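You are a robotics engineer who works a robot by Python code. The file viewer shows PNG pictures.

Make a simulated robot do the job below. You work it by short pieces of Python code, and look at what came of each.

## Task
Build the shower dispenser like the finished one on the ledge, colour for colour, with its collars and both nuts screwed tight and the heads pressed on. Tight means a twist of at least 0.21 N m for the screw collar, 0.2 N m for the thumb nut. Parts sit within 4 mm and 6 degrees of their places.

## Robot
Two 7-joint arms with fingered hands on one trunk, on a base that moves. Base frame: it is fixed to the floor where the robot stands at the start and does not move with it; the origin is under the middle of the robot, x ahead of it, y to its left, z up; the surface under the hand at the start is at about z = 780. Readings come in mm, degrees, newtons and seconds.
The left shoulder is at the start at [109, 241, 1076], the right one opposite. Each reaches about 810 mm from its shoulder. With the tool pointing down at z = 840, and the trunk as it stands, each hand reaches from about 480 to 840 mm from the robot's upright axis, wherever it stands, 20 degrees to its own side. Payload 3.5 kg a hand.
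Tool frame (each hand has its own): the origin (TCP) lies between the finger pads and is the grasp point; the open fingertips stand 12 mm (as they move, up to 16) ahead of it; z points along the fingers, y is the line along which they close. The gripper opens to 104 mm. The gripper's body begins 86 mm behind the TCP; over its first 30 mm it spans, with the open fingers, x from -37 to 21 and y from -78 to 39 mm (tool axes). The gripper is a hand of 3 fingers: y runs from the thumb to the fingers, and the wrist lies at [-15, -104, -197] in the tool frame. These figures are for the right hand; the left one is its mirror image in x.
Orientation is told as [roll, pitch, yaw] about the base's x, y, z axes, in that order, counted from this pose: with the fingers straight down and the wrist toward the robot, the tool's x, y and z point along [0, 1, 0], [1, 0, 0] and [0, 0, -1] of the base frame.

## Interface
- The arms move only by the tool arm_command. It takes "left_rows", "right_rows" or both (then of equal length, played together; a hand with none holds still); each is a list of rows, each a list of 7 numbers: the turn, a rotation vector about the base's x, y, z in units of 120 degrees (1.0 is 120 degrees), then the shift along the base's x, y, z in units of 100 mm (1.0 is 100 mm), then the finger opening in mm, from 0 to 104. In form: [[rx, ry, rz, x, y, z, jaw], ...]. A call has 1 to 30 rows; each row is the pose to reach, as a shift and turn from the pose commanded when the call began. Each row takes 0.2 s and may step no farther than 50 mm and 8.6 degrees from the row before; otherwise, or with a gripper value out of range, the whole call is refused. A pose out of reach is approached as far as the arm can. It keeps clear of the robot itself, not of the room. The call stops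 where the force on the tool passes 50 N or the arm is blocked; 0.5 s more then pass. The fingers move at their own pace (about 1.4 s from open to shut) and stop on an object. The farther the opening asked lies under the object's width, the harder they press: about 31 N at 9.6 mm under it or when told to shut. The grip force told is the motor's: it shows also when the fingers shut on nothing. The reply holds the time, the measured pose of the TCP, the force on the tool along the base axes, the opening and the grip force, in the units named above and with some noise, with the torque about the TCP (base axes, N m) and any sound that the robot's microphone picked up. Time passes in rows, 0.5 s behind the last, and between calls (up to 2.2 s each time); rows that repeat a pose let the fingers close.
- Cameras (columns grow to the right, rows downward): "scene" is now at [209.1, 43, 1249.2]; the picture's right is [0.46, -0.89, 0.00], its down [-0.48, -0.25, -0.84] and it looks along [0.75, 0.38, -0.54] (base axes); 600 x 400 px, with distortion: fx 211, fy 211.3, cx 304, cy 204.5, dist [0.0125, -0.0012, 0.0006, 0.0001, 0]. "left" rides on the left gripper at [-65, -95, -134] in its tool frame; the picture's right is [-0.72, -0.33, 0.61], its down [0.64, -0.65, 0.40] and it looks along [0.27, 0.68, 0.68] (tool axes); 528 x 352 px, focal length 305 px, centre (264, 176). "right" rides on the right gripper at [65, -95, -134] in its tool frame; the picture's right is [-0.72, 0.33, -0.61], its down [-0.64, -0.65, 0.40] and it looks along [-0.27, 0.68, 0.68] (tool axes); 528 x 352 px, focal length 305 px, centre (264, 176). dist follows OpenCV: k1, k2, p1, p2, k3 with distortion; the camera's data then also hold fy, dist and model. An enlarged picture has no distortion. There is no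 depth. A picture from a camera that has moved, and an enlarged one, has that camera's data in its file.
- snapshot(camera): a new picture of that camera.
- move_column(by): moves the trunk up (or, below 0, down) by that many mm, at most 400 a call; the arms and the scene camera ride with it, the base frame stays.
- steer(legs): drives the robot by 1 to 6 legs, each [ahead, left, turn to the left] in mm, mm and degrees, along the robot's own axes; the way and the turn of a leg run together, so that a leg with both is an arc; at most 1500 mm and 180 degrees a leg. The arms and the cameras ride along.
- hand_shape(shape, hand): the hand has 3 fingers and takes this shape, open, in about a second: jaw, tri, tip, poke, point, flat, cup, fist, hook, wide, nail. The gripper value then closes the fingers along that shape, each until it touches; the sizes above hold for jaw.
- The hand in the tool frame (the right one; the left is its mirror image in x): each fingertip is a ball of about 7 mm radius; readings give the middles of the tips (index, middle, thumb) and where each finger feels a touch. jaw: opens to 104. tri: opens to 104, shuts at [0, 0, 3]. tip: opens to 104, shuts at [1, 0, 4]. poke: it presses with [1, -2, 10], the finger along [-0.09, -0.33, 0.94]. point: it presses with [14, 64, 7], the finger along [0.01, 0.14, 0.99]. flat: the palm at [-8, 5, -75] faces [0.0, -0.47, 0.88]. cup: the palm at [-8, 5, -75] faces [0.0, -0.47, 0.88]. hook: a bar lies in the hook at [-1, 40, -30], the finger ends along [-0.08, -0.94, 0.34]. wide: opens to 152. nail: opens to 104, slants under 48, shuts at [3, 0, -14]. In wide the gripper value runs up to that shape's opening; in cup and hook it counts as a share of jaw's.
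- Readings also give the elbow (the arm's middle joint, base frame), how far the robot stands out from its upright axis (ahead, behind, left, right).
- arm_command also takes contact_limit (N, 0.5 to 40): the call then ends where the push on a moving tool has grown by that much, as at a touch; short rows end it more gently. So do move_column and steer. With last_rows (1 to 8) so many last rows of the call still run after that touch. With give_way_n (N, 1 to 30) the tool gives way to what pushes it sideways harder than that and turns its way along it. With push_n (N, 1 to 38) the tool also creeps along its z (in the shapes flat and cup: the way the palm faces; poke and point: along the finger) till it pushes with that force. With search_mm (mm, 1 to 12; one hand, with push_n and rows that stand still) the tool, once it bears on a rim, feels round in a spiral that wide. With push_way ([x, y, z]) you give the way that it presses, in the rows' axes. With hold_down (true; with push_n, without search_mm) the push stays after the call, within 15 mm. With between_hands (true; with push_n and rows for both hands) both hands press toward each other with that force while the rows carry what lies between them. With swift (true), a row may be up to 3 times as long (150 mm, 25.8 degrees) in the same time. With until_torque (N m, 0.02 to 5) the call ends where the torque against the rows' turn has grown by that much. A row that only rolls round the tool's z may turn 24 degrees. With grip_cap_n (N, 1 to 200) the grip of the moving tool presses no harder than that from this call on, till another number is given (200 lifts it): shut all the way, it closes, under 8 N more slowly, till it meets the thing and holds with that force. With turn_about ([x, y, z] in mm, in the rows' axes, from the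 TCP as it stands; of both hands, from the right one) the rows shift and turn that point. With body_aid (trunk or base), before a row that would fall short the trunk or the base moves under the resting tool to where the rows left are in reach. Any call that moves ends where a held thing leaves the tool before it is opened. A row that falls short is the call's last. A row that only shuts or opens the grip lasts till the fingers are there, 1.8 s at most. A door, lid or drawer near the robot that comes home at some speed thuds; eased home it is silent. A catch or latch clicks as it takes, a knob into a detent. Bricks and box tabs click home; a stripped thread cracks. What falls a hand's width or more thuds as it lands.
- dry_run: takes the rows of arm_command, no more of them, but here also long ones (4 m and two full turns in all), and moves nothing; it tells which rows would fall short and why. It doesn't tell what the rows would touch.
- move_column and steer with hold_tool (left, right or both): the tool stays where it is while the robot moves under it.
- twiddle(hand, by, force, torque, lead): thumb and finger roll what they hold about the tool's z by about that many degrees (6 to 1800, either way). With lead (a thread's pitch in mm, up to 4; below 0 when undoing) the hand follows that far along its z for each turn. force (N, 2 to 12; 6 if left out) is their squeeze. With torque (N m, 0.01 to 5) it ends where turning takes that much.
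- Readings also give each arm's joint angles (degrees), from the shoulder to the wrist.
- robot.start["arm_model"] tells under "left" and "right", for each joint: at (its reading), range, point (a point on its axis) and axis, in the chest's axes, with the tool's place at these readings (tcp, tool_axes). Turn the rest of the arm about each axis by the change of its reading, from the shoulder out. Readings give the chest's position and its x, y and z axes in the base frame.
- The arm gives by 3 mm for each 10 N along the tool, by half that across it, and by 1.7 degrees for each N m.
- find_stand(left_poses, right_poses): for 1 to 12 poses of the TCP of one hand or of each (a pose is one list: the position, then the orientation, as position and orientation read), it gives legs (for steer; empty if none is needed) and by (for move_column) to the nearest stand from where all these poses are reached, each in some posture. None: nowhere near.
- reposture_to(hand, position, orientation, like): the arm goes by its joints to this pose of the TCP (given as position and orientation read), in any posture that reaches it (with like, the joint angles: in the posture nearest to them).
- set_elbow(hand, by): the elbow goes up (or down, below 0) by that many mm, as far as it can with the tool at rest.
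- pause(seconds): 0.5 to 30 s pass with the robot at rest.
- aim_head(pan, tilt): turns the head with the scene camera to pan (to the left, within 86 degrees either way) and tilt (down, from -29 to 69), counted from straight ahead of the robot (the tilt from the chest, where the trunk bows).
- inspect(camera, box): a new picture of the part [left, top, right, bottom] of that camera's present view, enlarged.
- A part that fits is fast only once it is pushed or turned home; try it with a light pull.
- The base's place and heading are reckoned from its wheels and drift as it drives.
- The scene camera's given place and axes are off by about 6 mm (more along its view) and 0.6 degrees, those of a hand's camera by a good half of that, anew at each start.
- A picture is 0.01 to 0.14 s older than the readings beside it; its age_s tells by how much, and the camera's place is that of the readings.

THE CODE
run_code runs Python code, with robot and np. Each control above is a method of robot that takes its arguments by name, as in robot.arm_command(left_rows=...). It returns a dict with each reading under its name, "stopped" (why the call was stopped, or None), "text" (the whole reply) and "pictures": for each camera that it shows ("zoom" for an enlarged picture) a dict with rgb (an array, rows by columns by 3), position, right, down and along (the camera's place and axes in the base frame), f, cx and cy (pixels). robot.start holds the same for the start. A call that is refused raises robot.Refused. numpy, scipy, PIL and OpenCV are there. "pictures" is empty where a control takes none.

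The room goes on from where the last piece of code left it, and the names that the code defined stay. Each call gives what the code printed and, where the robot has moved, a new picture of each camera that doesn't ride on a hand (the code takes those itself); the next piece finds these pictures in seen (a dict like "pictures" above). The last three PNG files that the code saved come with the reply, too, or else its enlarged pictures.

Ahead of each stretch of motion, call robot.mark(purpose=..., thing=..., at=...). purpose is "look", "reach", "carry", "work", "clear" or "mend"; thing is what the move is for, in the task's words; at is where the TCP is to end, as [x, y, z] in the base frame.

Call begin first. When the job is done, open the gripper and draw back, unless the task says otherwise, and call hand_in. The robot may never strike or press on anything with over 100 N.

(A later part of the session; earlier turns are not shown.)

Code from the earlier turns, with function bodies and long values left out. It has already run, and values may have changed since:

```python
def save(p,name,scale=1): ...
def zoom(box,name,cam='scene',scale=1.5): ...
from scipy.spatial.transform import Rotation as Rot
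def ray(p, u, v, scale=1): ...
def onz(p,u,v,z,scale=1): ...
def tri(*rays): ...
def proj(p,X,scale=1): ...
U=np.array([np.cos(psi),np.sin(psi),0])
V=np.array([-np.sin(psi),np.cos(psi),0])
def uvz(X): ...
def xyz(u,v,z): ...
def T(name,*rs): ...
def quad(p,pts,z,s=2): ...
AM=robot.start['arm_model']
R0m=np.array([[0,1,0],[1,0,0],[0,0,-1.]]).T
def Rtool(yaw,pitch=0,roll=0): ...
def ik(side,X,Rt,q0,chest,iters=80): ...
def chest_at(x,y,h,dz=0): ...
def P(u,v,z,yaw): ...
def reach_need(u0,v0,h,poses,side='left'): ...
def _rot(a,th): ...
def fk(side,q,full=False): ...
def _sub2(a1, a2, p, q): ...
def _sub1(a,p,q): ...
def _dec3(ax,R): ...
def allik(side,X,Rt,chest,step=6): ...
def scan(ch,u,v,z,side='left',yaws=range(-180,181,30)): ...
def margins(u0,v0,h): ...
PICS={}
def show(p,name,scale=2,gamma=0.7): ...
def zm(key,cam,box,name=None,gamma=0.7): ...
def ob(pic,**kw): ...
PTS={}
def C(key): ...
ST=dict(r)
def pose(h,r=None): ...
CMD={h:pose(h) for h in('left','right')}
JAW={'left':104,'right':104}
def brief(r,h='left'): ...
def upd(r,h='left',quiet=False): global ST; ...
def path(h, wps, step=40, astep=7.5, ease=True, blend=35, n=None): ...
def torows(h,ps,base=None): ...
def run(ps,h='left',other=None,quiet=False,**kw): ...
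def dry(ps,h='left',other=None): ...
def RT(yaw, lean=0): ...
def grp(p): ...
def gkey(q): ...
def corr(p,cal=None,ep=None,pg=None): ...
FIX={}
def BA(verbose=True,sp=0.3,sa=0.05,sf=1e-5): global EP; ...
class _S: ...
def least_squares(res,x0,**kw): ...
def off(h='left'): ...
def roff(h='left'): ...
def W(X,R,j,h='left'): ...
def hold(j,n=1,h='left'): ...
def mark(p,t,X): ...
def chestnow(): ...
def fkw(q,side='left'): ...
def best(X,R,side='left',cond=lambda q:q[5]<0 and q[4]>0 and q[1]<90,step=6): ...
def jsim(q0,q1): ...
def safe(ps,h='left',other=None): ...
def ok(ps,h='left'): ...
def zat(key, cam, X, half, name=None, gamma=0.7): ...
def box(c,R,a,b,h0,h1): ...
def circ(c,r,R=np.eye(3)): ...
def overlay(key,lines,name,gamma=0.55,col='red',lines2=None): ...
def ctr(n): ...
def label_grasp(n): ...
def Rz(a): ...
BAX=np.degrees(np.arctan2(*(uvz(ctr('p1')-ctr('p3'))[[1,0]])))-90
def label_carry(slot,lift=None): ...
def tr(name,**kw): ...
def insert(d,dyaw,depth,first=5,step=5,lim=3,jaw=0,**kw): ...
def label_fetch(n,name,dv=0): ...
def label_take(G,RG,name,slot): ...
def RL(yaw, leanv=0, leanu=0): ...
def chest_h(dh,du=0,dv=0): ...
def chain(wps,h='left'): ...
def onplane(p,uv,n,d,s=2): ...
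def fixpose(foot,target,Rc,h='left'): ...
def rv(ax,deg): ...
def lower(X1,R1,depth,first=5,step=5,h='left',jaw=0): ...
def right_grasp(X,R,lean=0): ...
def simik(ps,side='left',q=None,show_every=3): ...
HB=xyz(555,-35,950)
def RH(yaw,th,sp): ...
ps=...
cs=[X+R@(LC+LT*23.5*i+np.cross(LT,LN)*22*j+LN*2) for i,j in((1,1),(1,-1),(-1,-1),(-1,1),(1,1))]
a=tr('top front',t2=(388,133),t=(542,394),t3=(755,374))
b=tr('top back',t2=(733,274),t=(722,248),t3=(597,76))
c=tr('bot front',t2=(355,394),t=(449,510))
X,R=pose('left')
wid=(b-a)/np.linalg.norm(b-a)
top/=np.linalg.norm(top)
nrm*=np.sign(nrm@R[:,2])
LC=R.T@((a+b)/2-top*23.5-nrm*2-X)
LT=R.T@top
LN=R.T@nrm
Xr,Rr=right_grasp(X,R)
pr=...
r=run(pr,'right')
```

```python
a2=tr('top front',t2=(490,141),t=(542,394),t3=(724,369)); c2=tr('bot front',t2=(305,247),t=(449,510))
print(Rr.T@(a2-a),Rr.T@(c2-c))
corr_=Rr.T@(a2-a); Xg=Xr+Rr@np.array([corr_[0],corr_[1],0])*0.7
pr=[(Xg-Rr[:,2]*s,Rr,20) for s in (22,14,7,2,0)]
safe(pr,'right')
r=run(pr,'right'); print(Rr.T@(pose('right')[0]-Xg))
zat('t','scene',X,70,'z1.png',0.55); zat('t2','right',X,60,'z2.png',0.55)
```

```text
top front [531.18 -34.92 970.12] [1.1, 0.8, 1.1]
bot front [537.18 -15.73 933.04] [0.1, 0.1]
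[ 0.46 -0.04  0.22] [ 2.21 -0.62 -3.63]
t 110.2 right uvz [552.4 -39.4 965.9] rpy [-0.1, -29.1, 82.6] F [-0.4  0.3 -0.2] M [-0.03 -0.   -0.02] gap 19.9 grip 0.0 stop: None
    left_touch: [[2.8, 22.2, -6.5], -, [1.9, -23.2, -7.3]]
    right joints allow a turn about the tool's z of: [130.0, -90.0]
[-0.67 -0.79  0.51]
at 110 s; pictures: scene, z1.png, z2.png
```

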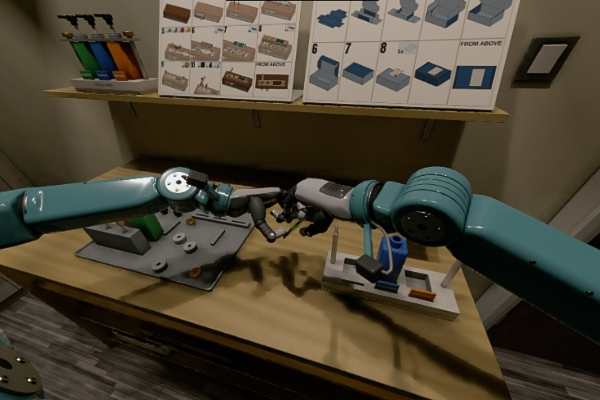

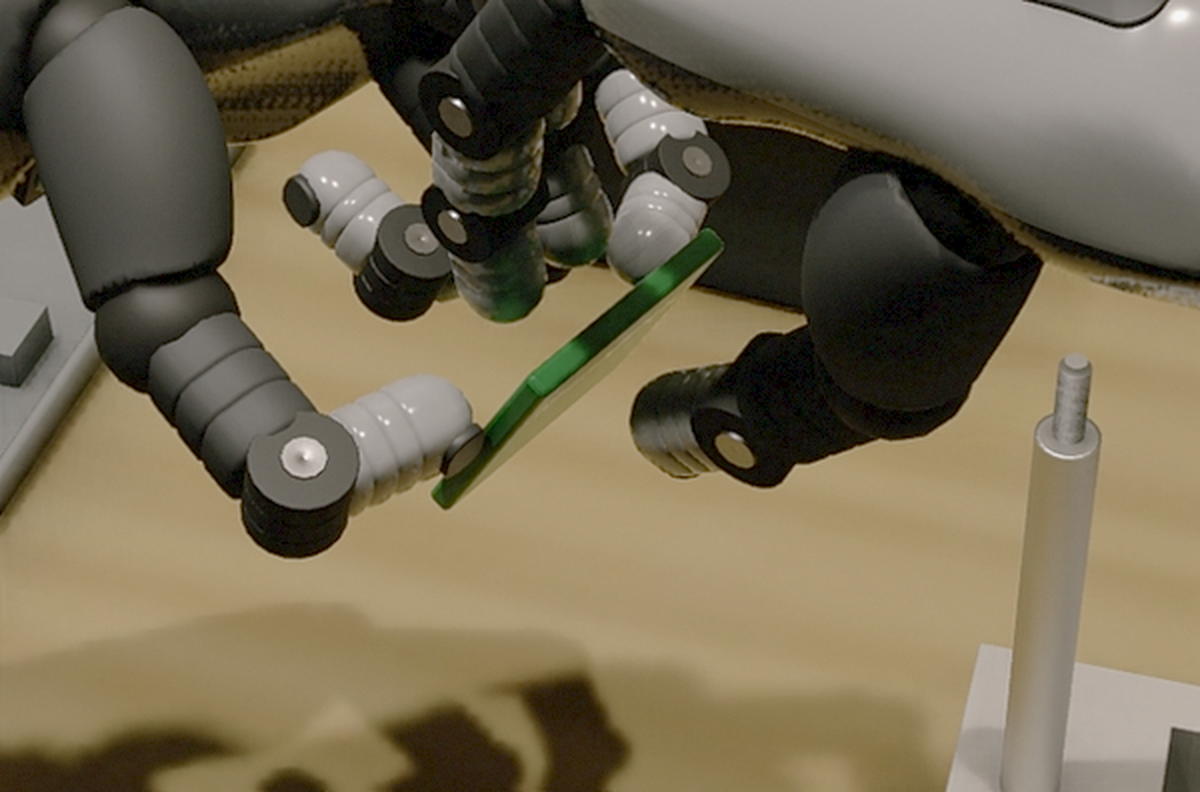

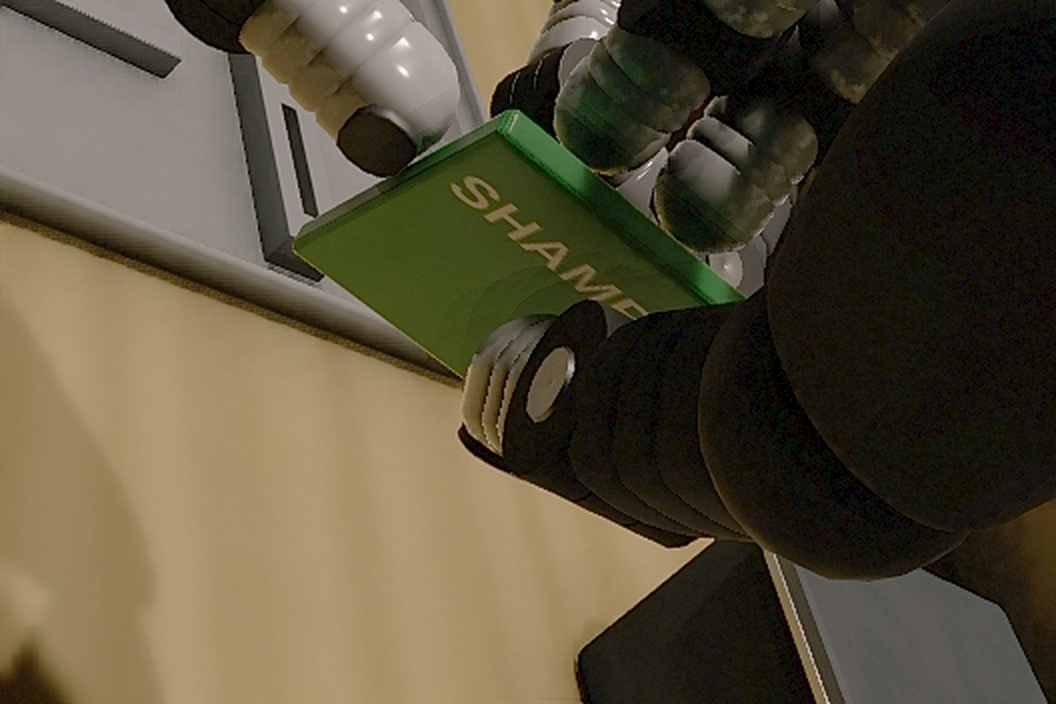

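```python
r=run(hold(0,1,'right'),'right',grip_cap_n=7); print(r['right_fingertips']); brief(r,'left')
assert r['right_gripper_force']>4 and 'right_touch' in r
XL,RL_=CMD['left']
r=run([(XL,RL_,52),(XL,RL_,52)]+[(XL-RL_[:,2]*s,RL_,52) for s in (5,18,38,55)]); brief(r,'right')
Xr_,Rr_=pose('right')
zat('t3','left',Xr_,70,'z0.png',0.55); zat('t','scene',Xr_,70,'z1.png',0.55); zat('t2','right',Xr_+Rr_[:,2]*15,60,'z2.png',0.55)
```

```text
t 111.5 right uvz [552.5 -39.7 965.7] rpy [0.0, -29.0, 82.7] F [-0.4 -0.1  0.1] M [0.02 0.   0.04] gap 0.8 grip 7.3 stop: None
    left_mean force: [0.12, -0.02, -0.3]
    left_touch: [[2.8, 22.3, -7.2], -, [2.6, -22.6, -6.6]]
    right_mean force: [-0.26, 0.07, 0.14]
    right_touch: [[6.2, 2.5, 4.3], [-11.2, 3.0, 4.3], [0.0, -2.0, 3.5]]
    right joints allow a turn about the tool's z of: [130.0, -90.0]
[[5.3, 7.4, 3.9], [-11.1, 8.1, 4.9], [0.0, -8.1, 3.5]]
t 111.5 left uvz [554.1 -36.8 948. ] rpy [-64.5, 0.0, -5.7] F [0.5 0.4 0.9] M [ 0.01  0.05 -0.02] gap 39.4 grip 4.3 stop: None
    left_mean force: [0.12, -0.02, -0.3]
    left_touch: [[2.8, 22.3, -7.2], -, [2.6, -22.6, -6.6]]
    right_mean force: [-0.26, 0.07, 0.14]
    right_touch: [[6.2, 2.5, 4.3], [-11.2, 3.0, 4.3], [0.0, -2.0, 3.5]]
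    right joints allow a turn about the tool's z of: [130.0, -90.0]
t 114.0 left uvz [575.4   9.5 971.3] rpy [-64.3, -0.1, -5.8] F [ 0.1 -0.2 -0.3] M [-0.04  0.   -0.03] gap 51.2 grip 0.0 stop: None
    right_touch: [[5.4, 2.3, 3.8], [-11.5, 2.7, 3.0], [0.2, -2.3, 3.1]]
    left joints allow a turn about the tool's z of: [0.0, -170.0]
t 114.0 right uvz [551.7 -39.7 965.6] rpy [-0.1, -29.2, 82.6] F [ 0.2 -0.8 -0.2] M [0.01 0.04 0.  ] gap 0.0 grip 7.0 stop: None
    right_touch: [[5.4, 2.3, 3.8], [-11.5, 2.7, 3.0], [0.2, -2.3, 3.1]]
    left joints allow a turn about the tool's z of: [0.0, -170.0]
at 114 s; pictures: scene, z0.png, z1.png, z2.png
```

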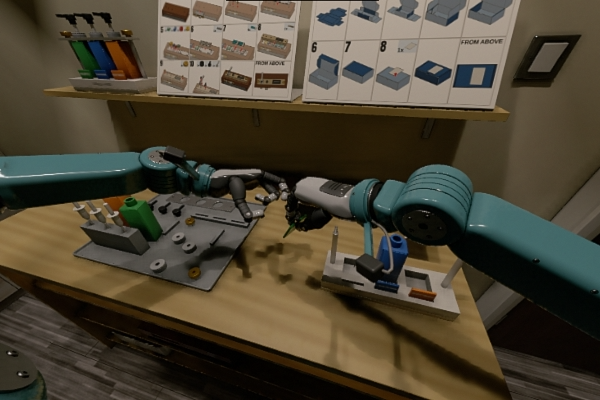

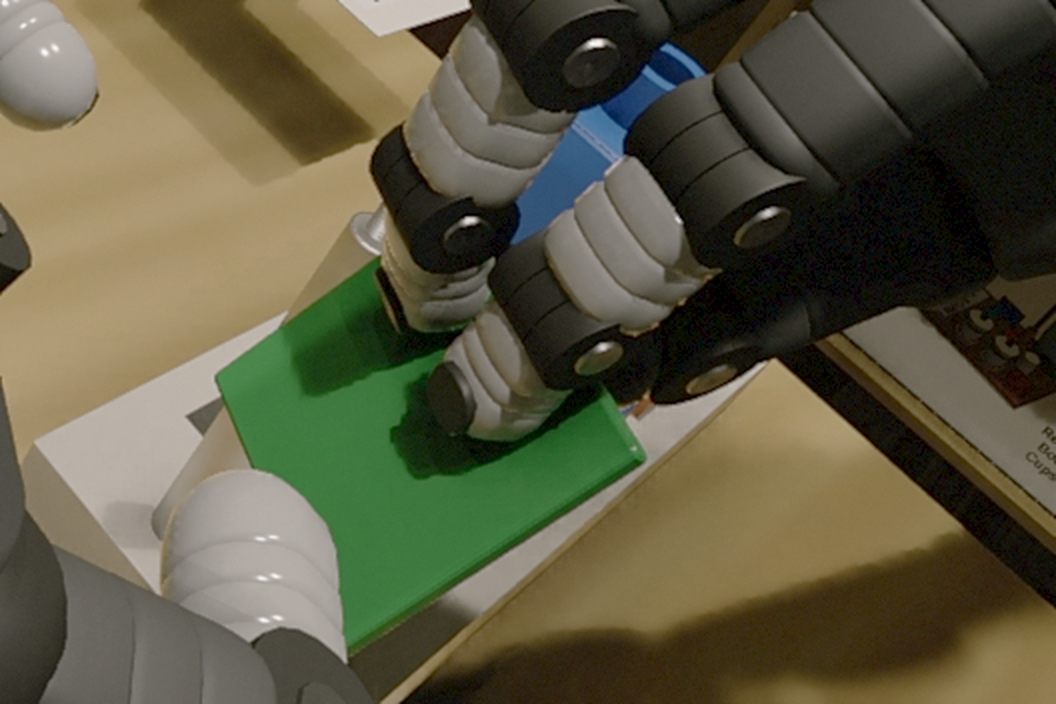

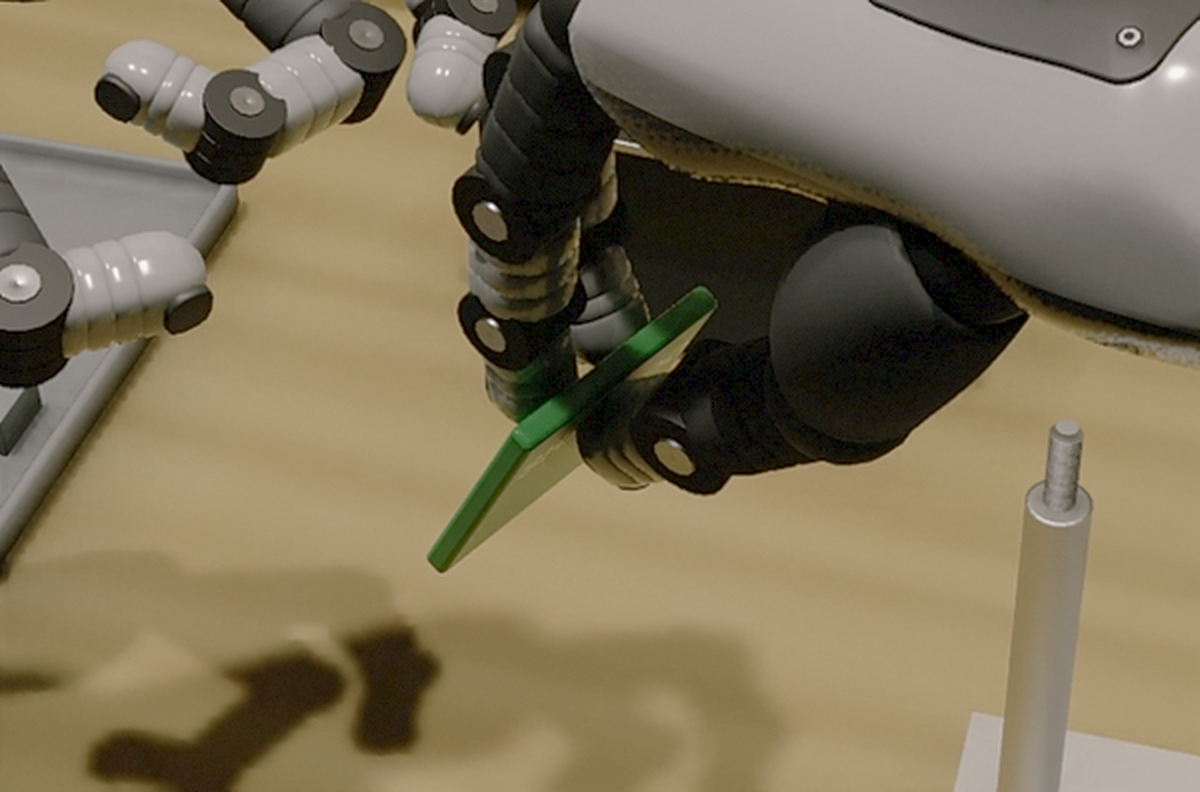

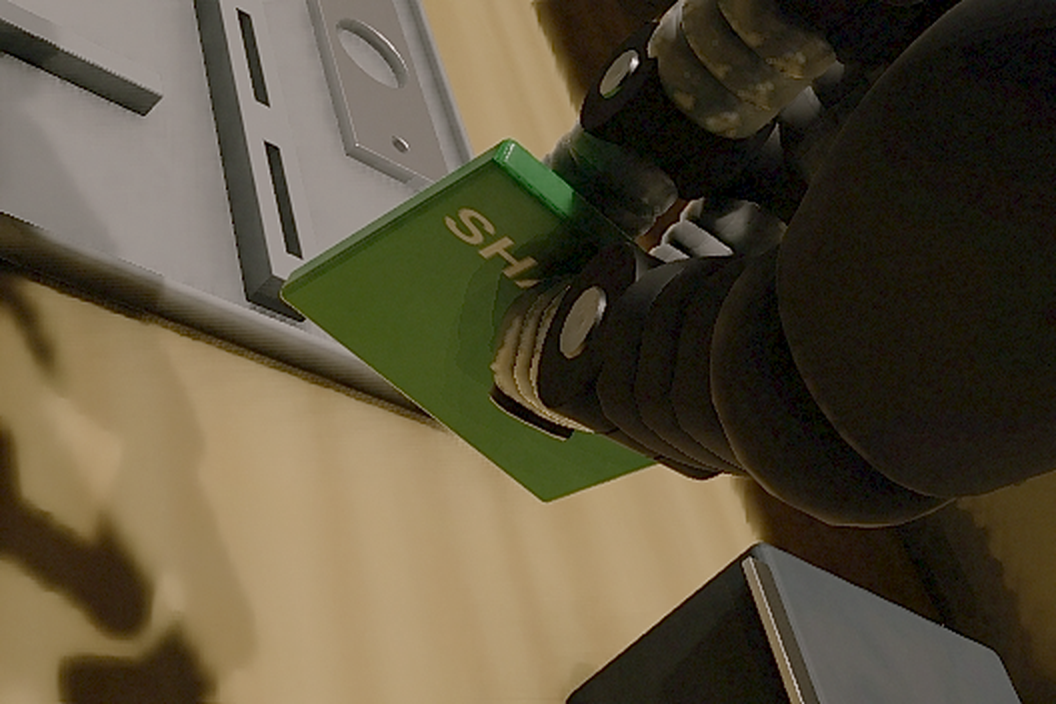

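```python
S=ctr('s1'); RP=Rz(BAX)@RT(0); A=S+[0,0,10+38]-RP@np.array([-1.5,0,3.6])
pr=safe(path('right',[(xyz(530,-110,975),rv(U,12)@RT(32),0),(xyz(545,-160,945),RP,0),(A+[0,0,25],RP,0),(A,RP,0)],step=38,astep=7.5,blend=25),'right')
mark('carry','green label',S+[0,0,17])
r=run(pr,'right'); print(r['right_joint angles'],uvz(pose('right')[0]-A))
zat('t3','left',S+[0,0,20],55,'z0.png',0.5); zat('t','scene',S+[0,0,15],60,'z1.png',0.5); zat('t2','right',S+[0,0,15],55,'z2.png',0.5)
```

```text
t 117.1 right uvz [ 558.7 -159.5  867.4] rpy [-0.1, -0.2, 16.7] F [-0.6 -0.   0.5] M [-0.04  0.02 -0.01] gap 0.0 grip 7.0 stop: None
    right_touch: [[6.5, 2.2, 4.1], [-11.0, 3.0, 3.5], [-0.2, -1.7, 3.0]]
    right joints allow a turn about the tool's z of: [70.0, -140.0]
[100.9, 2.4, -86.7, 101.1, 49.6, -89.3, 82.5] [ 0.68 -1.12 -1.55]
at 117 s; pictures: scene, z0.png, z1.png, z2.png
```

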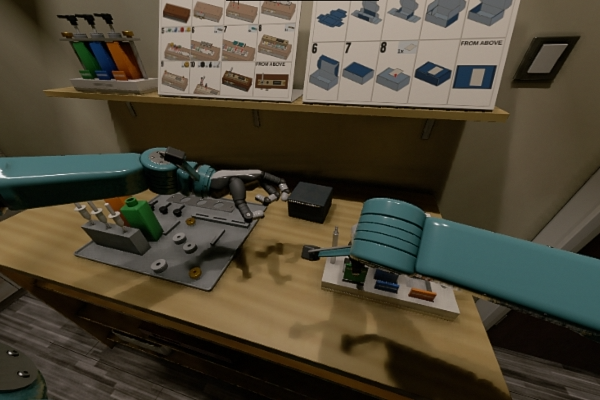

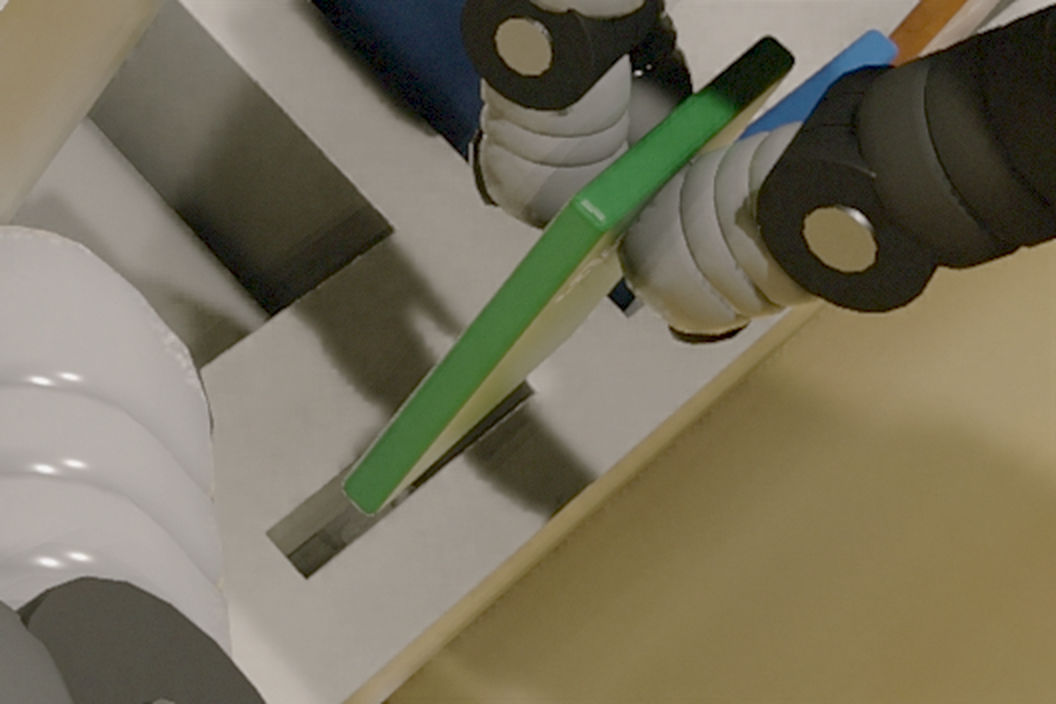

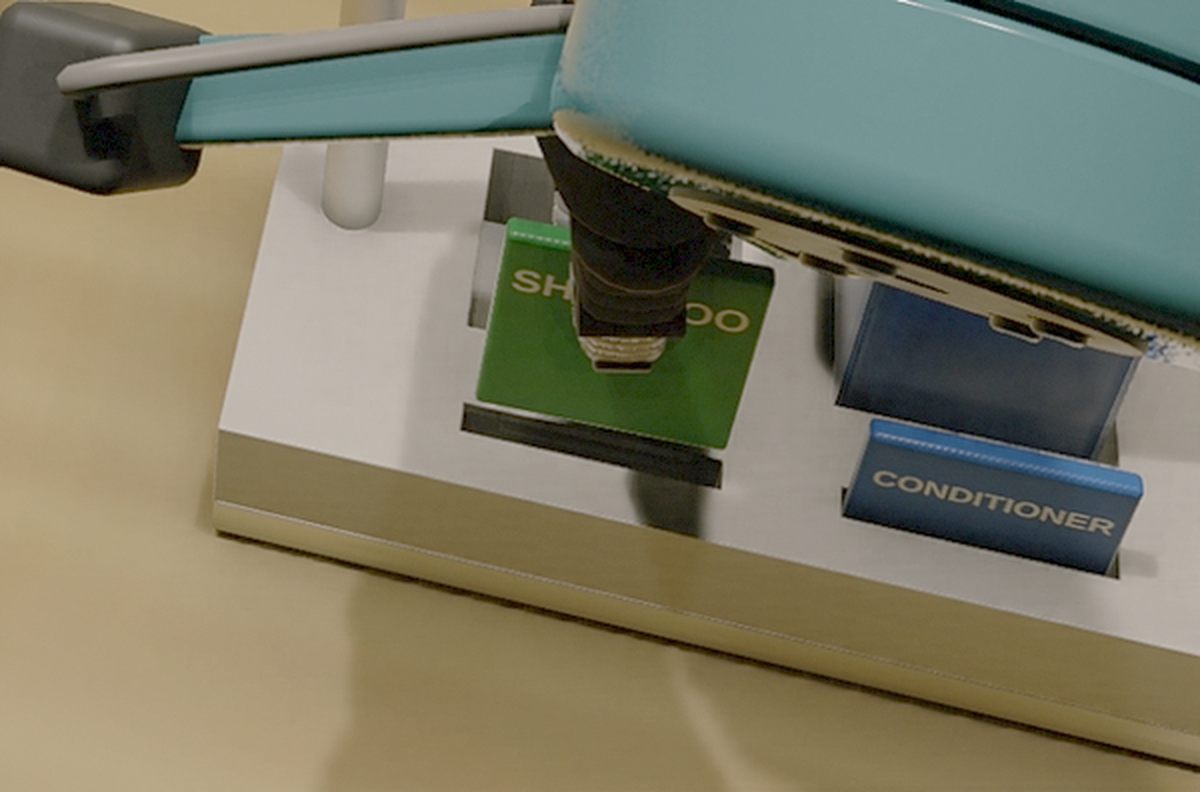

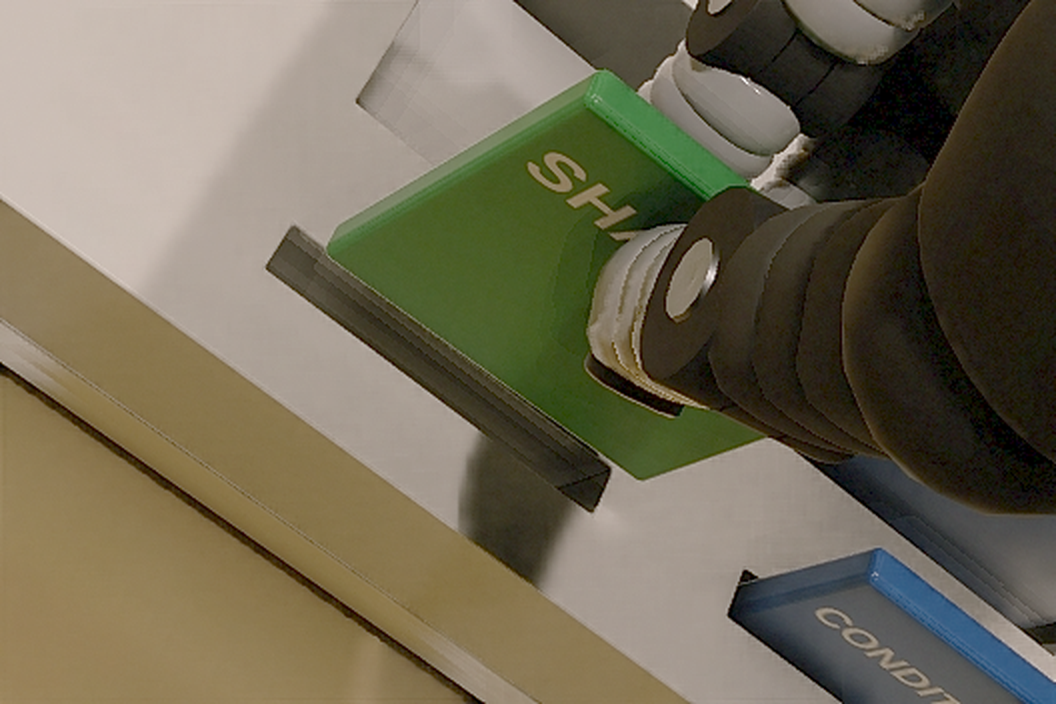

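```python
a=tr('lab FL',t3=(372,516),t=(478,400),t2=(326,252))
b=tr('lab FR',t=(725,449),t2=(640,480))
tl=tr('top FL',t3=(608,228),t=(508,234),t2=(586,103))
trr=tr('top FR',t3=(795,62),t=(774,282))
c=tr('slot FL',t3=(307,579),t=(461,431),t2=(264,267))
d=tr('slot FR',t3=(535,392),t=(721,489),t2=(593,513))
e=tr('slot TL',t3=(266,533),t=(464,404),t2=(294,226))
print([uvz(PTS['s1'+k]) for k in('FL','FR','TL','TR')])
```

```text
lab FL [ 556.5  -138.25  825.39] [0.2, 0.6, 0.7]
lab FR [ 560.53 -183.13  821.61] [0.1, 0.1]
top FL [ 557.29 -138.75  872.44] [0.2, 0.3, 0.5]
top FR [ 559.98 -183.44  871.23] [0.3, 0.3]
slot FL [ 556.86 -136.21  814.43] [0.4, 0.6, 0.8]
slot FR [ 557.69 -183.55  813.98] [0.2, 0.3, 0.5]
slot TL [ 562.79 -136.22  814.39] [0.3, 0.4, 0.5]
[array([ 554.74, -136.46,  817.32]), array([ 555.5 , -183.41,  817.34]), array([ 560.56, -136.47,  817.42]), array([ 561.29, -183.25,  817.31])]
at 117 s; pictures: none, as the robot has not moved
```

```python
zb=a[2]-0.9
b1=onz(C('t'),725,449,zb,2); b2=onz(C('t2'),640,480,zb,2); print(uvz(b1),uvz(b2),'slot',uvz(onz(C('t'),721,489,814.3,2)),uvz(onz(C('t2'),593,513,814.3,2)))
b=(b1+b2)/2
ang=lambda p,q: np.degrees(np.arctan2(uvz(q-p)[0],-uvz(q-p)[1]))
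print(ang(a,b),ang(tl,trr),ang(c,d))
foot=(a+b)/2+U*2.0; tgt=(c+d)/2+U*2.95; print(uvz(foot),uvz(tgt))
dy=ang(c,d)-(ang(a,b)+ang(tl,trr))/2
X1,R1=fixpose(foot,tgt,rv(V,-0.8)@Rz(dy)@rv(U,-1.0),'right')
pr=safe(lower(X1,R1,37),'right')
r=run(pr,'right',contact_limit=3)
zat('t3','left',S+[0,0,20],55,'z0.png',0.5); zat('t','scene',S+[0,0,15],60,'z1.png',0.5)
```

```text
[ 558.66 -182.84  824.49] [ 558.77 -181.62  824.49] slot [ 557.31 -183.79  814.3 ] [ 557.64 -182.93  814.3 ]
2.8762465187486757 3.4335830965118697 1.002853524437994
[ 559.61 -160.24  824.94] [ 560.23 -159.88  814.21]
t 119.7 right uvz [ 557.9 -158.7  834. ] rpy [-1.0, -1.0, 14.5] F [-0.1  0.2  0.6] M [0.02 0.02 0.02] gap 0.0 grip 7.4 stop: stopped in row 9 (right hand): the force on the tool changed by as much as was asked; the commanded pose now lies on the row's line, as far along as the tool got
    right_touch: [[5.5, 1.9, 3.8], [-11.3, 3.1, 3.9], [-0.2, -2.6, 3.0]]
    right joints allow a turn about the tool's z of: [70.0, -140.0]
    stopped in row 9 (right hand): the force on the tool changed by as much as was asked; the commanded pose now lies on the row's line, as far along as the tool got
at 120 s; pictures: scene, z0.png, z1.png
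```

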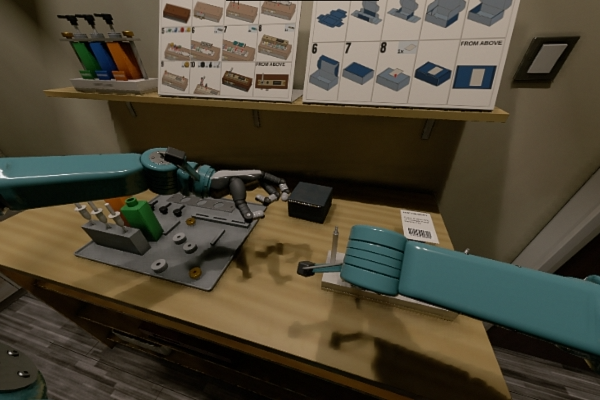

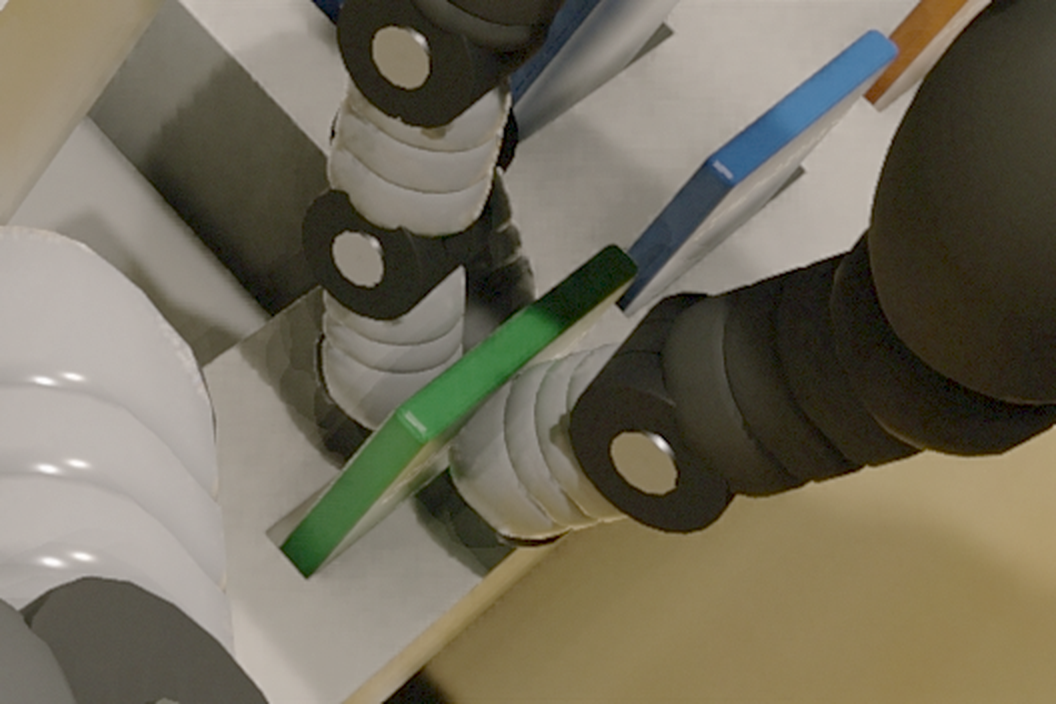

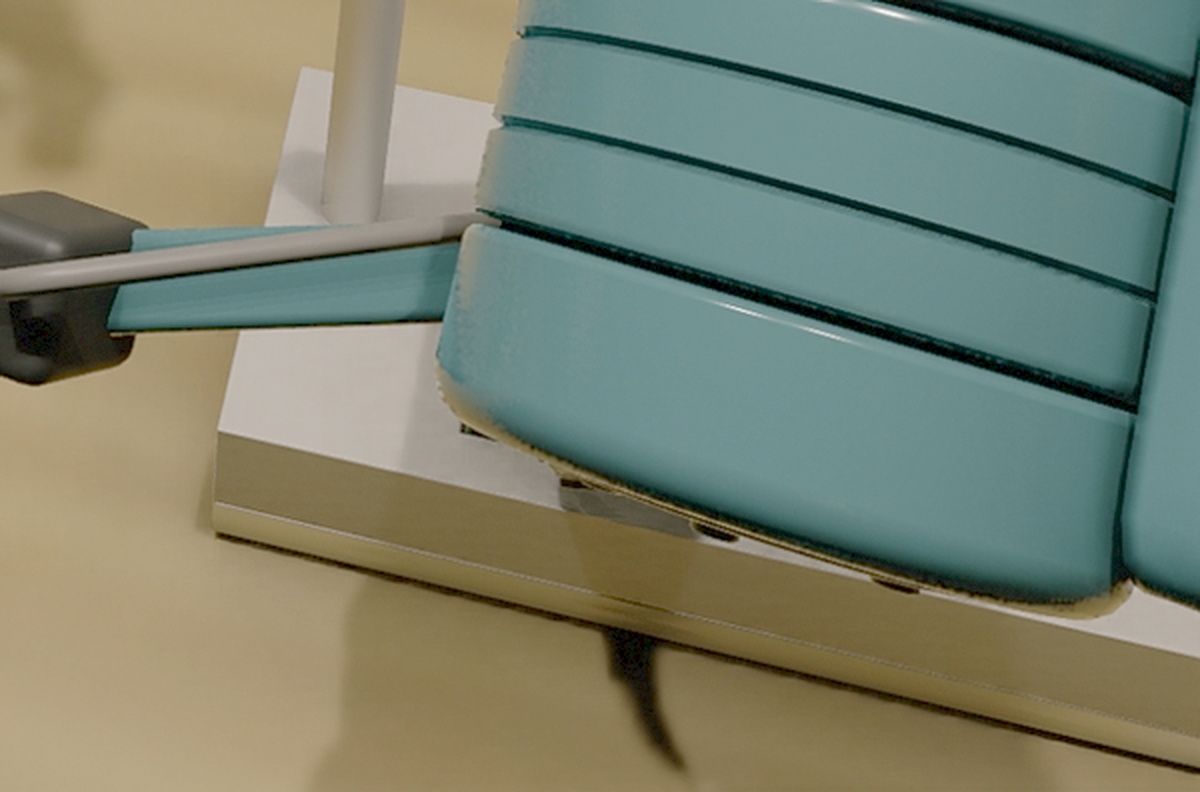

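```python
PICS['l8']=PICS['t3'];PICS['r7']=PICS['t2']
ob('l8',s1FL=(307,579),s1TL=(266,533),s2FR=(805,170),p2FR=(674,32))
ob('r7',s1FL=(264,267),s1FR=(593,513),s1TL=(294,226),s1TR=(612,470),p1FL=(355,102),s2FL=(727,615),s2TL=(747,570))
ob('s1',zfoot=(1026,762)); ob('r3',zfoot=(380,686)); ob('Ze',zfoot=(1060,726)); ob('Zi',zfoot=(927,587))
FIX['zfoot']=(xyz(547,-363,779.7),np.array([50,50,0.4]))
for k in('f1','f2','f3'): FIX[k]=(FIX[k][0],1.5)
BA(sp=0.5,sa=0.08)
for n in('p1','p2','p3','s1'): print(n,uvz(ctr(n)))
for n in ['zfoot','tipL','tipR','shL','greenN','orangeN','h2','n1','n2','c1','c2','c3','head2','head3']: print(n,uvz(PTS[n]))
zat('s7','scene',xyz(570,490,880),95,'z0.png')
```

```text
cost 192.4565543405858 896 fs [-0. -0.  0.] [0. 0. 0.]
scene [ 2.31 -2.22  9.24 -0.1  -0.67  0.35] sd [0.64 0.63 0.61 0.07 0.06 0.06]
left [-2.87  1.37 -4.79  0.09  0.15 -0.04] sd [0.56 0.56 0.49 0.07 0.08 0.07]
right [-1.49  2.06 -6.17  0.6  -0.22 -0.  ] sd [0.68 0.51 0.61 0.06 0.07 0.06]
EP [ 0.57 -1.24  0.29  0.03  0.03  0.09] sd pt [0.43 0.39 0.39] [0.55 0.61 0.55]
right [ 438.   75. 1274.] [-0.48 -0.13  0.27 -0.   -0.06  0.09]
scene [ 209.   43. 1249.] [ 0.05 -0.02 -0.54 -0.05 -0.    0.03]
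scene [ 184.    0. 1200.] [-0.1  -0.1   0.11  0.02  0.03 -0.05]
scene [ 287.  -56. 1243.] [ 0.27 -0.05  0.07  0.01 -0.03 -0.01]
right [ 520.  -19. 1272.] [-0.03 -0.29  0.15  0.05 -0.02 -0.01]
left [ 339.  272. 1270.] [ 0.26  0.12  0.17 -0.02  0.05  0.02]
left [ 266.  372. 1270.] [-0.02 -0.31 -0.17  0.07  0.   -0.07]
left [ 577.  310. 1140.] [-0.52  0.21  0.26 -0.01 -0.09  0.05]
right [ 567. -524. 1050.] [ 0.91  0.69  0.2  -0.01  0.04 -0.06]
left [ 551.   19. 1060.] [-0.14 -0.06 -0.26 -0.01 -0.02 -0.01]
scene [ 292.  -56. 1233.] [ 0.06 -0.05  0.09  0.01  0.    0.02]
right [ 569. -524. 1049.] [-0.81 -0.37 -0.72  0.03 -0.01  0.01]
left [ 730.  324. 1007.] [ 0.11 -0.27  0.17  0.04 -0.    0.01]
scene [ 293.  -56. 1232.] [-0.25  0.2   0.31  0.02 -0.01  0.01]
left [ 464.  272. 1086.] [ 0.18  0.37 -0.32 -0.06  0.06 -0.01]
right [ 470.   40. 1000.] [ 0.38  0.25 -0.16 -0.02  0.03 -0.02]
Ra rms 0.24 max p2FL 0.50 | Ze rms 0.28 max bTR 0.56 | Zi rms 0.45 max tipR 1.01 | s1 rms 0.25 max zfoot 0.74 | r1 rms 0.25 max s1TR 0.51 | l3 rms 0.23 max bTL 0.31 | La rms 0.64 max plFR 1.24 | Zc rms 0.13 max n2 0.18 | Zb rms 0.20 max n1 0.32 | Zj rms 0.55 max plFL 1.05 | Zh rms 0.55 max rackFR 1.31 | Lc rms 0.20 max rackFR 0.30 | s2 rms 0.46 max head3 1.07 | l2 rms 0.70 max plBR 1.71 | l5 rms 0.33 max plFR 0.83 | r3 rms 0.46 max p2FR 1.20 | r4 rms 0.74 max f3 1.63 | Za rms 0.13 max orangeN 0.18 | Lb rms 0.05 max orangeN 0.05 | s4 rms 0.40 max f3 0.59 | l6 rms 0.20 max s3FL 0.42 | s5 rms 0.16 max p3TL 0.25 | r5 rms 0.15 max s1TL 0.33 | l7 rms 0.28 max plFR 0.47 | s6 rms 0.55 max plFR 1.47 | r6 rms 0.48 max rackFR 0.92 | l8 rms 0.13 max s1FL 0.18 | r7 rms 0.17 max s2TL 0.19 | 
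p1 [ 599.92 -159.18  815.19]
p2 [ 600.74 -227.04  815.15]
p3 [ 601.54 -294.91  815.17]
s1 [ 558.03 -159.77  815.2 ]
zfoot [ 546.78 -362.95  780.38]
tipL [ 599.53 -108.4   930.72]
tipR [ 601.99 -345.52  930.86]
shL [ 599.44 -108.37  912.84]
greenN [574.14 415.01 919.03]
orangeN [604.16 513.27 919.07]
h2 [754.91 386.24 789.76]
n1 [652.55 346.67 799.28]
n2 [497.21 206.23 799.22]
c1 [583.66 328.32 800.04]
c2 [563.54 275.98 800.11]
c3 [492.19 308.28 800.08]
head2 [673.89 468.54 805.53]
head3 [674.42 413.79 805.5 ]
at 120 s; pictures: z0.png
```

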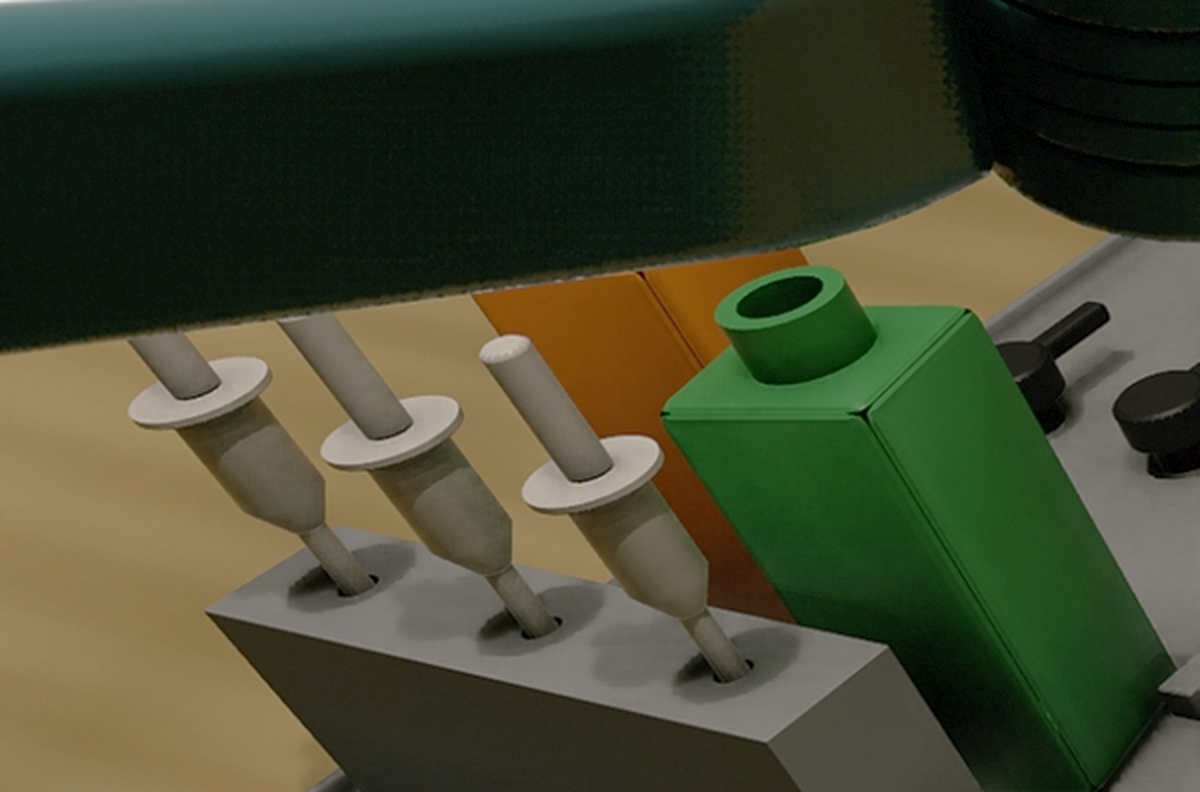

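```python
PT3=tr('pump3 top',Za=(679,304),s7=(504,348),r4=(131,22))
tr('pump3 flange',Za=(741,421),s7=(592,473),r4=(113,93))
tr('pump3 hole',s7=(733,671),r4=(87,210))
for uv in [(238,249),(455,277),(679,304)]: print('top',uvz(onz(C('Za'),*uv,PT3[2],2)))
print(uvz(onz(C('Lb'),524,694,PT3[2],2)))
zs=uvz(PTS['blFR'])[2]
print('green');quad(C('s7'),[(663,413),(862,414),(970,309)],zs); quad(C('Za'),[(776,362),(978,354),(1048,247)],zs); print(uvz(onz(C('s7'),779,297,919,2)))
print('orange');quad(C('Lb'),[(154,574),(309,694),(391,473),(237,364)],zs);quad(C('Za'),[(529,245),(705,228),(776,124)],zs)
```

```text
pump3 top [525.57 413.83 941.03] [0.1, 0.4, 0.3]
pump3 flange [525.67 414.55 908.77] [0.4, 0.1, 0.3]
pump3 hole [525.6  414.08 853.86] [0.4, 0.4]
top [524.35 521.99 941.03]
top [524.74 467.6  941.03]
top [525.65 413.95 941.03]
[525.82 466.33 941.03]
green
   [550.18 430.51 902.18] len 43.3 ang -75.4
   [561.1  388.61 902.18] len 38.0 ang 15.2
   [597.77 398.58 902.18] len 57.3 ang 146.1
   [550.54 430.93 902.18] len 44.1 ang -75.9
   [561.27 388.12 902.18] len 39.2 ang 16.5
   [598.84 399.26 902.18] len 57.8 ang 146.7
[573.89 415.25 919.  ]
orange
   [616.62 539.27 902.18] len 43.8 ang -157.6
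   [576.15 522.61 902.18] len 38.0 ang -68.3
   [590.19 487.29 902.18] len 43.4 ang 20.8
   [630.77 502.68 902.18] len 39.2 ang 111.1
   [576.86 522.9  902.18] len 38.9 ang -69.7
   [590.36 486.4  902.18] len 44.8 ang 22.6
   [631.77 503.63 902.18] len 58.2 ang 160.7
at 120 s; pictures: none, as the robot has not moved
```

```python
X0,R0_=CMD['right']
mark('clear','green label',X0+[0,0,40])
run([(X0,R0_,22),(X0,R0_,22),(X0+[0,0,7],R0_,24),(X0+[0,0,24],R0_,26),(X0+[0,0,50]-U*5,R0_,26)],'right')
r=upd(robot.hand_shape(shape='tri',hand='left')); JAW['left']=104; print(r['left_fingertips'],r['left_joint angles'])
GN=xyz(574.1,415.1,919); YG=-50
pl=path('left',[(xyz(575,200,1030),rv(U,-25)@RT(-35),70),(GN+[0,0,105]-V*30,RT(YG),46),(GN+[0,0,65],RT(YG),42)],n=14)
pr=path('right',[(xyz(525,-175,965),RT(5),60),(xyz(500,-400,1010),Rtool(36,-16,11),104),(xyz(529,-569,977),Rtool(55,-33,23),104)],n=14)
dry(pl,'left',pr); q=simik(pl)
C0=CMD['left']; CMD['left']=(GN+[0,0,-5],RT(YG))
p2=path('left',[(GN+[0,0,0],RT(YG),0),(GN+[0,0,60]-V*20+U*10,RT(YG),0),(xyz(600,100,1060),RT(-58),0),(xyz(600,-159,1070),RT(-64),0),(xyz(600,-159,925),RT(-64),0)]); simik(p2,q=q); CMD['left']=C0
```

```text
t 122.2 right uvz [ 552.1 -157.9  883.7] rpy [-0.9, -1.1, 14.5] F [-0.3 -0.2 -0.6] M [ 0.01  0.02 -0.01] gap 23.7 grip 0.0 stop: None
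    right joints allow a turn about the tool's z of: [70.0, -150.0]
t 123.1 left uvz [573.3  10.6 971.1] rpy [-64.4, 0.0, -5.8] F [-0.2  0.7 -1.5] M [-0.03  0.01  0.  ] gap 95.4 grip 0.1 stop: None
[[-7.8, 58.1, 2.7], [9.2, 53.7, 4.8], [-1.4, -57.6, 2.2]] [28.0, 97.0, -23.1, 115.6, 163.8, -34.1, -7.9]
14 rows: every row is in reach
left fingertips at the last pose, as now bent (base frame): [[478.0, 519.0, 978.0], [488.0, 534.0, 977.0], [386.0, 591.0, 979.0]]
right fingertips at the last pose, as now bent (base frame): [[671.0, -378.0, 986.0], [686.0, -384.0, 980.0], [657.0, -409.0, 962.0]]
0 [ 37.  99. -31. 115. 164. -36.  -9.] elbow [ 305.  365. 1107.] wrist [ 545.  231. 1053.] err 0
3 [ 48. 111. -39. 110. 163. -46. -22.] elbow [ 260.  364. 1156.] wrist [ 528.  291. 1119.] err 0
6 [ 56. 119. -42. 103. 158. -55. -37.] elbow [ 222.  359. 1177.] wrist [ 502.  350. 1176.] err 0
9 [ 51. 115. -36.  80. 148. -75. -54.] elbow [ 245.  361. 1170.] wrist [ 513.  431. 1208.] err 0
12 [ 44. 108. -30.  60. 139. -86. -72.] elbow [ 277.  363. 1148.] wrist [ 519.  498. 1191.] err 0
13 [ 44. 107. -31.  59. 139. -86. -74.] elbow [ 280.  364. 1143.] wrist [ 519.  505. 1181.] err 0
0 [ 50. 106. -45.  64. 142. -78. -78.] elbow [ 274.  368. 1131.] wrist [ 520.  501. 1126.] err 0
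3 [ 47. 111. -32.  78. 139. -76. -62.] elbow [ 264.  362. 1160.] wrist [ 534.  425. 1193.] err 0
6 [ 37. 114. -15.  96. 138. -69. -45.] elbow [ 271.  352. 1184.] wrist [ 546.  313. 1224.] err 0
9 [ 18. 122.   7. 104. 143. -59. -34.] elbow [ 303.  317. 1233.] wrist [ 557.  201. 1254.] err 0
12 [  3. 136.  22. 107. 150. -47. -26.] elbow [ 340.  253. 1282.] wrist [ 562.   84. 1262.] err 0
15 [-13. 147.  42. 101. 144. -44. -11.] elbow [ 394.  186. 1290.] wrist [ 567.  -33. 1265.] err 0
18 [-26. 147.  44. 109. 123. -30.   4.] elbow [ 440.  173. 1252.] wrist [ 568.  -58. 1160.] err 0
20 [-31. 147.  43. 111. 114. -26.  10.] elbow [ 453.  170. 1237.] wrist [ 568.  -58. 1122.] err 0
at 123 s; pictures: scene
```

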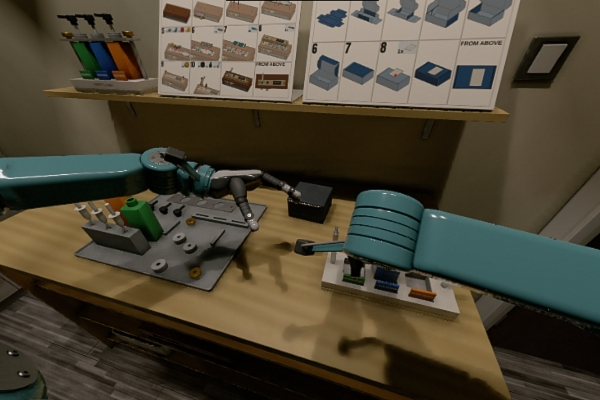

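```python
X,R=pose('left')
cands=[a for a in allik('left',X,R,chestnow(),8) if a[0][5]<0 and a[0][4]>0 and a[0][1]<100]
for q,m,el in sorted(cands,key=lambda a:-a[2][2]): print(q.round(),round(m.min()),uvz(el).round())
print(ST['left_elbow'])
q0=min(cands,key=lambda a:abs(a[2][2]-950))[0]
q=simik(pl,q=q0,show_every=4)
C0=CMD['left']; CMD['left']=(GN+[0,0,-5],RT(YG)); simik(p2,q=q,show_every=4); CMD['left']=C0
```

```text
[ 32.  97. -27. 116. 163. -34.  -7.] 1 [ 312.  364. 1097.]
[104.  93. -94. 116. 150. -37.   4.] 14 [ 308.  367. 1065.]
[-11.  83.  26. 116. 139. -41.  13.] 25 [ 306.  365. 1033.]
[  3.  77.  17. 116. 130. -46.  20.] 28 [ 306.  360. 1001.]
[  9.  70.  16. 116. 123. -52.  26.] 28 [308. 350. 971.]
[ 14.  64.  16. 116. 116. -58.  30.] 28 [312. 337. 942.]
[ 17.  58.  17. 116. 111. -65.  33.] 28 [317. 320. 915.]
[ 21.  52.  19. 116. 106. -71.  36.] 28 [324. 300. 891.]
[ 24.  45.  21. 116. 102. -78.  37.] 28 [333. 277. 870.]
[ 28.  39.  23. 116.  98. -85.  39.] 28 [343. 252. 853.]
[ 31.  33.  26. 116.  94. -92.  39.] 23 [354. 225. 839.]
[ 35.  28.  29. 116.  90. -99.  40.] 16 [365. 197. 830.]
[  38.   22.   32.  116.   86. -106.   39.] 9 [378. 168. 825.]
[  42.   17.   35.  116.   82. -113.   39.] 2 [391. 139. 825.]
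[200.2, 437.5, 1098.1]
0 [ 13.  65.  19. 115. 117. -60.  28.] elbow [310. 340. 946.] wrist [ 545.  231. 1053.] err 0
4 [  9.  68.  42. 108. 112. -82.  11.] elbow [302. 352. 969.] wrist [ 519.  311. 1140.] err 0
8 [  10.   75.   53.   88.  107. -101.  -22.] elbow [ 306.  362. 1011.] wrist [ 509.  405. 1199.] err 0
12 [   7.   84.   49.   60.   99. -108.  -60.] elbow [ 312.  366. 1056.] wrist [ 519.  498. 1191.] err 0
13 [   7.   84.   49.   59.   98. -107.  -62.] elbow [ 312.  365. 1054.] wrist [ 519.  505. 1181.] err 0
0 [   6.   76.   49.   64.   94. -104.  -64.] elbow [ 304.  363. 1015.] wrist [ 520.  501. 1126.] err 0
4 [   8.   82.   46.   85.  105. -100.  -39.] elbow [ 311.  365. 1041.] wrist [ 538.  388. 1203.] err 0
8 [  3.  99.  39. 102. 119. -79. -22.] elbow [ 328.  354. 1126.] wrist [ 553.  239. 1245.] err 0
12 [-10. 123.  44. 107. 129. -58. -10.] elbow [ 372.  287. 1225.] wrist [ 562.   84. 1262.] err 0
16 [-21. 146.  50. 102. 132. -43.  -2.] elbow [ 422.  179. 1268.] wrist [ 568.  -58. 1239.] err 0
20 [-31. 147.  43. 111. 114. -26.  10.] elbow [ 453.  170. 1237.] wrist [ 568.  -58. 1122.] err 0
at 123 s; pictures: none, as the robot has not moved
```

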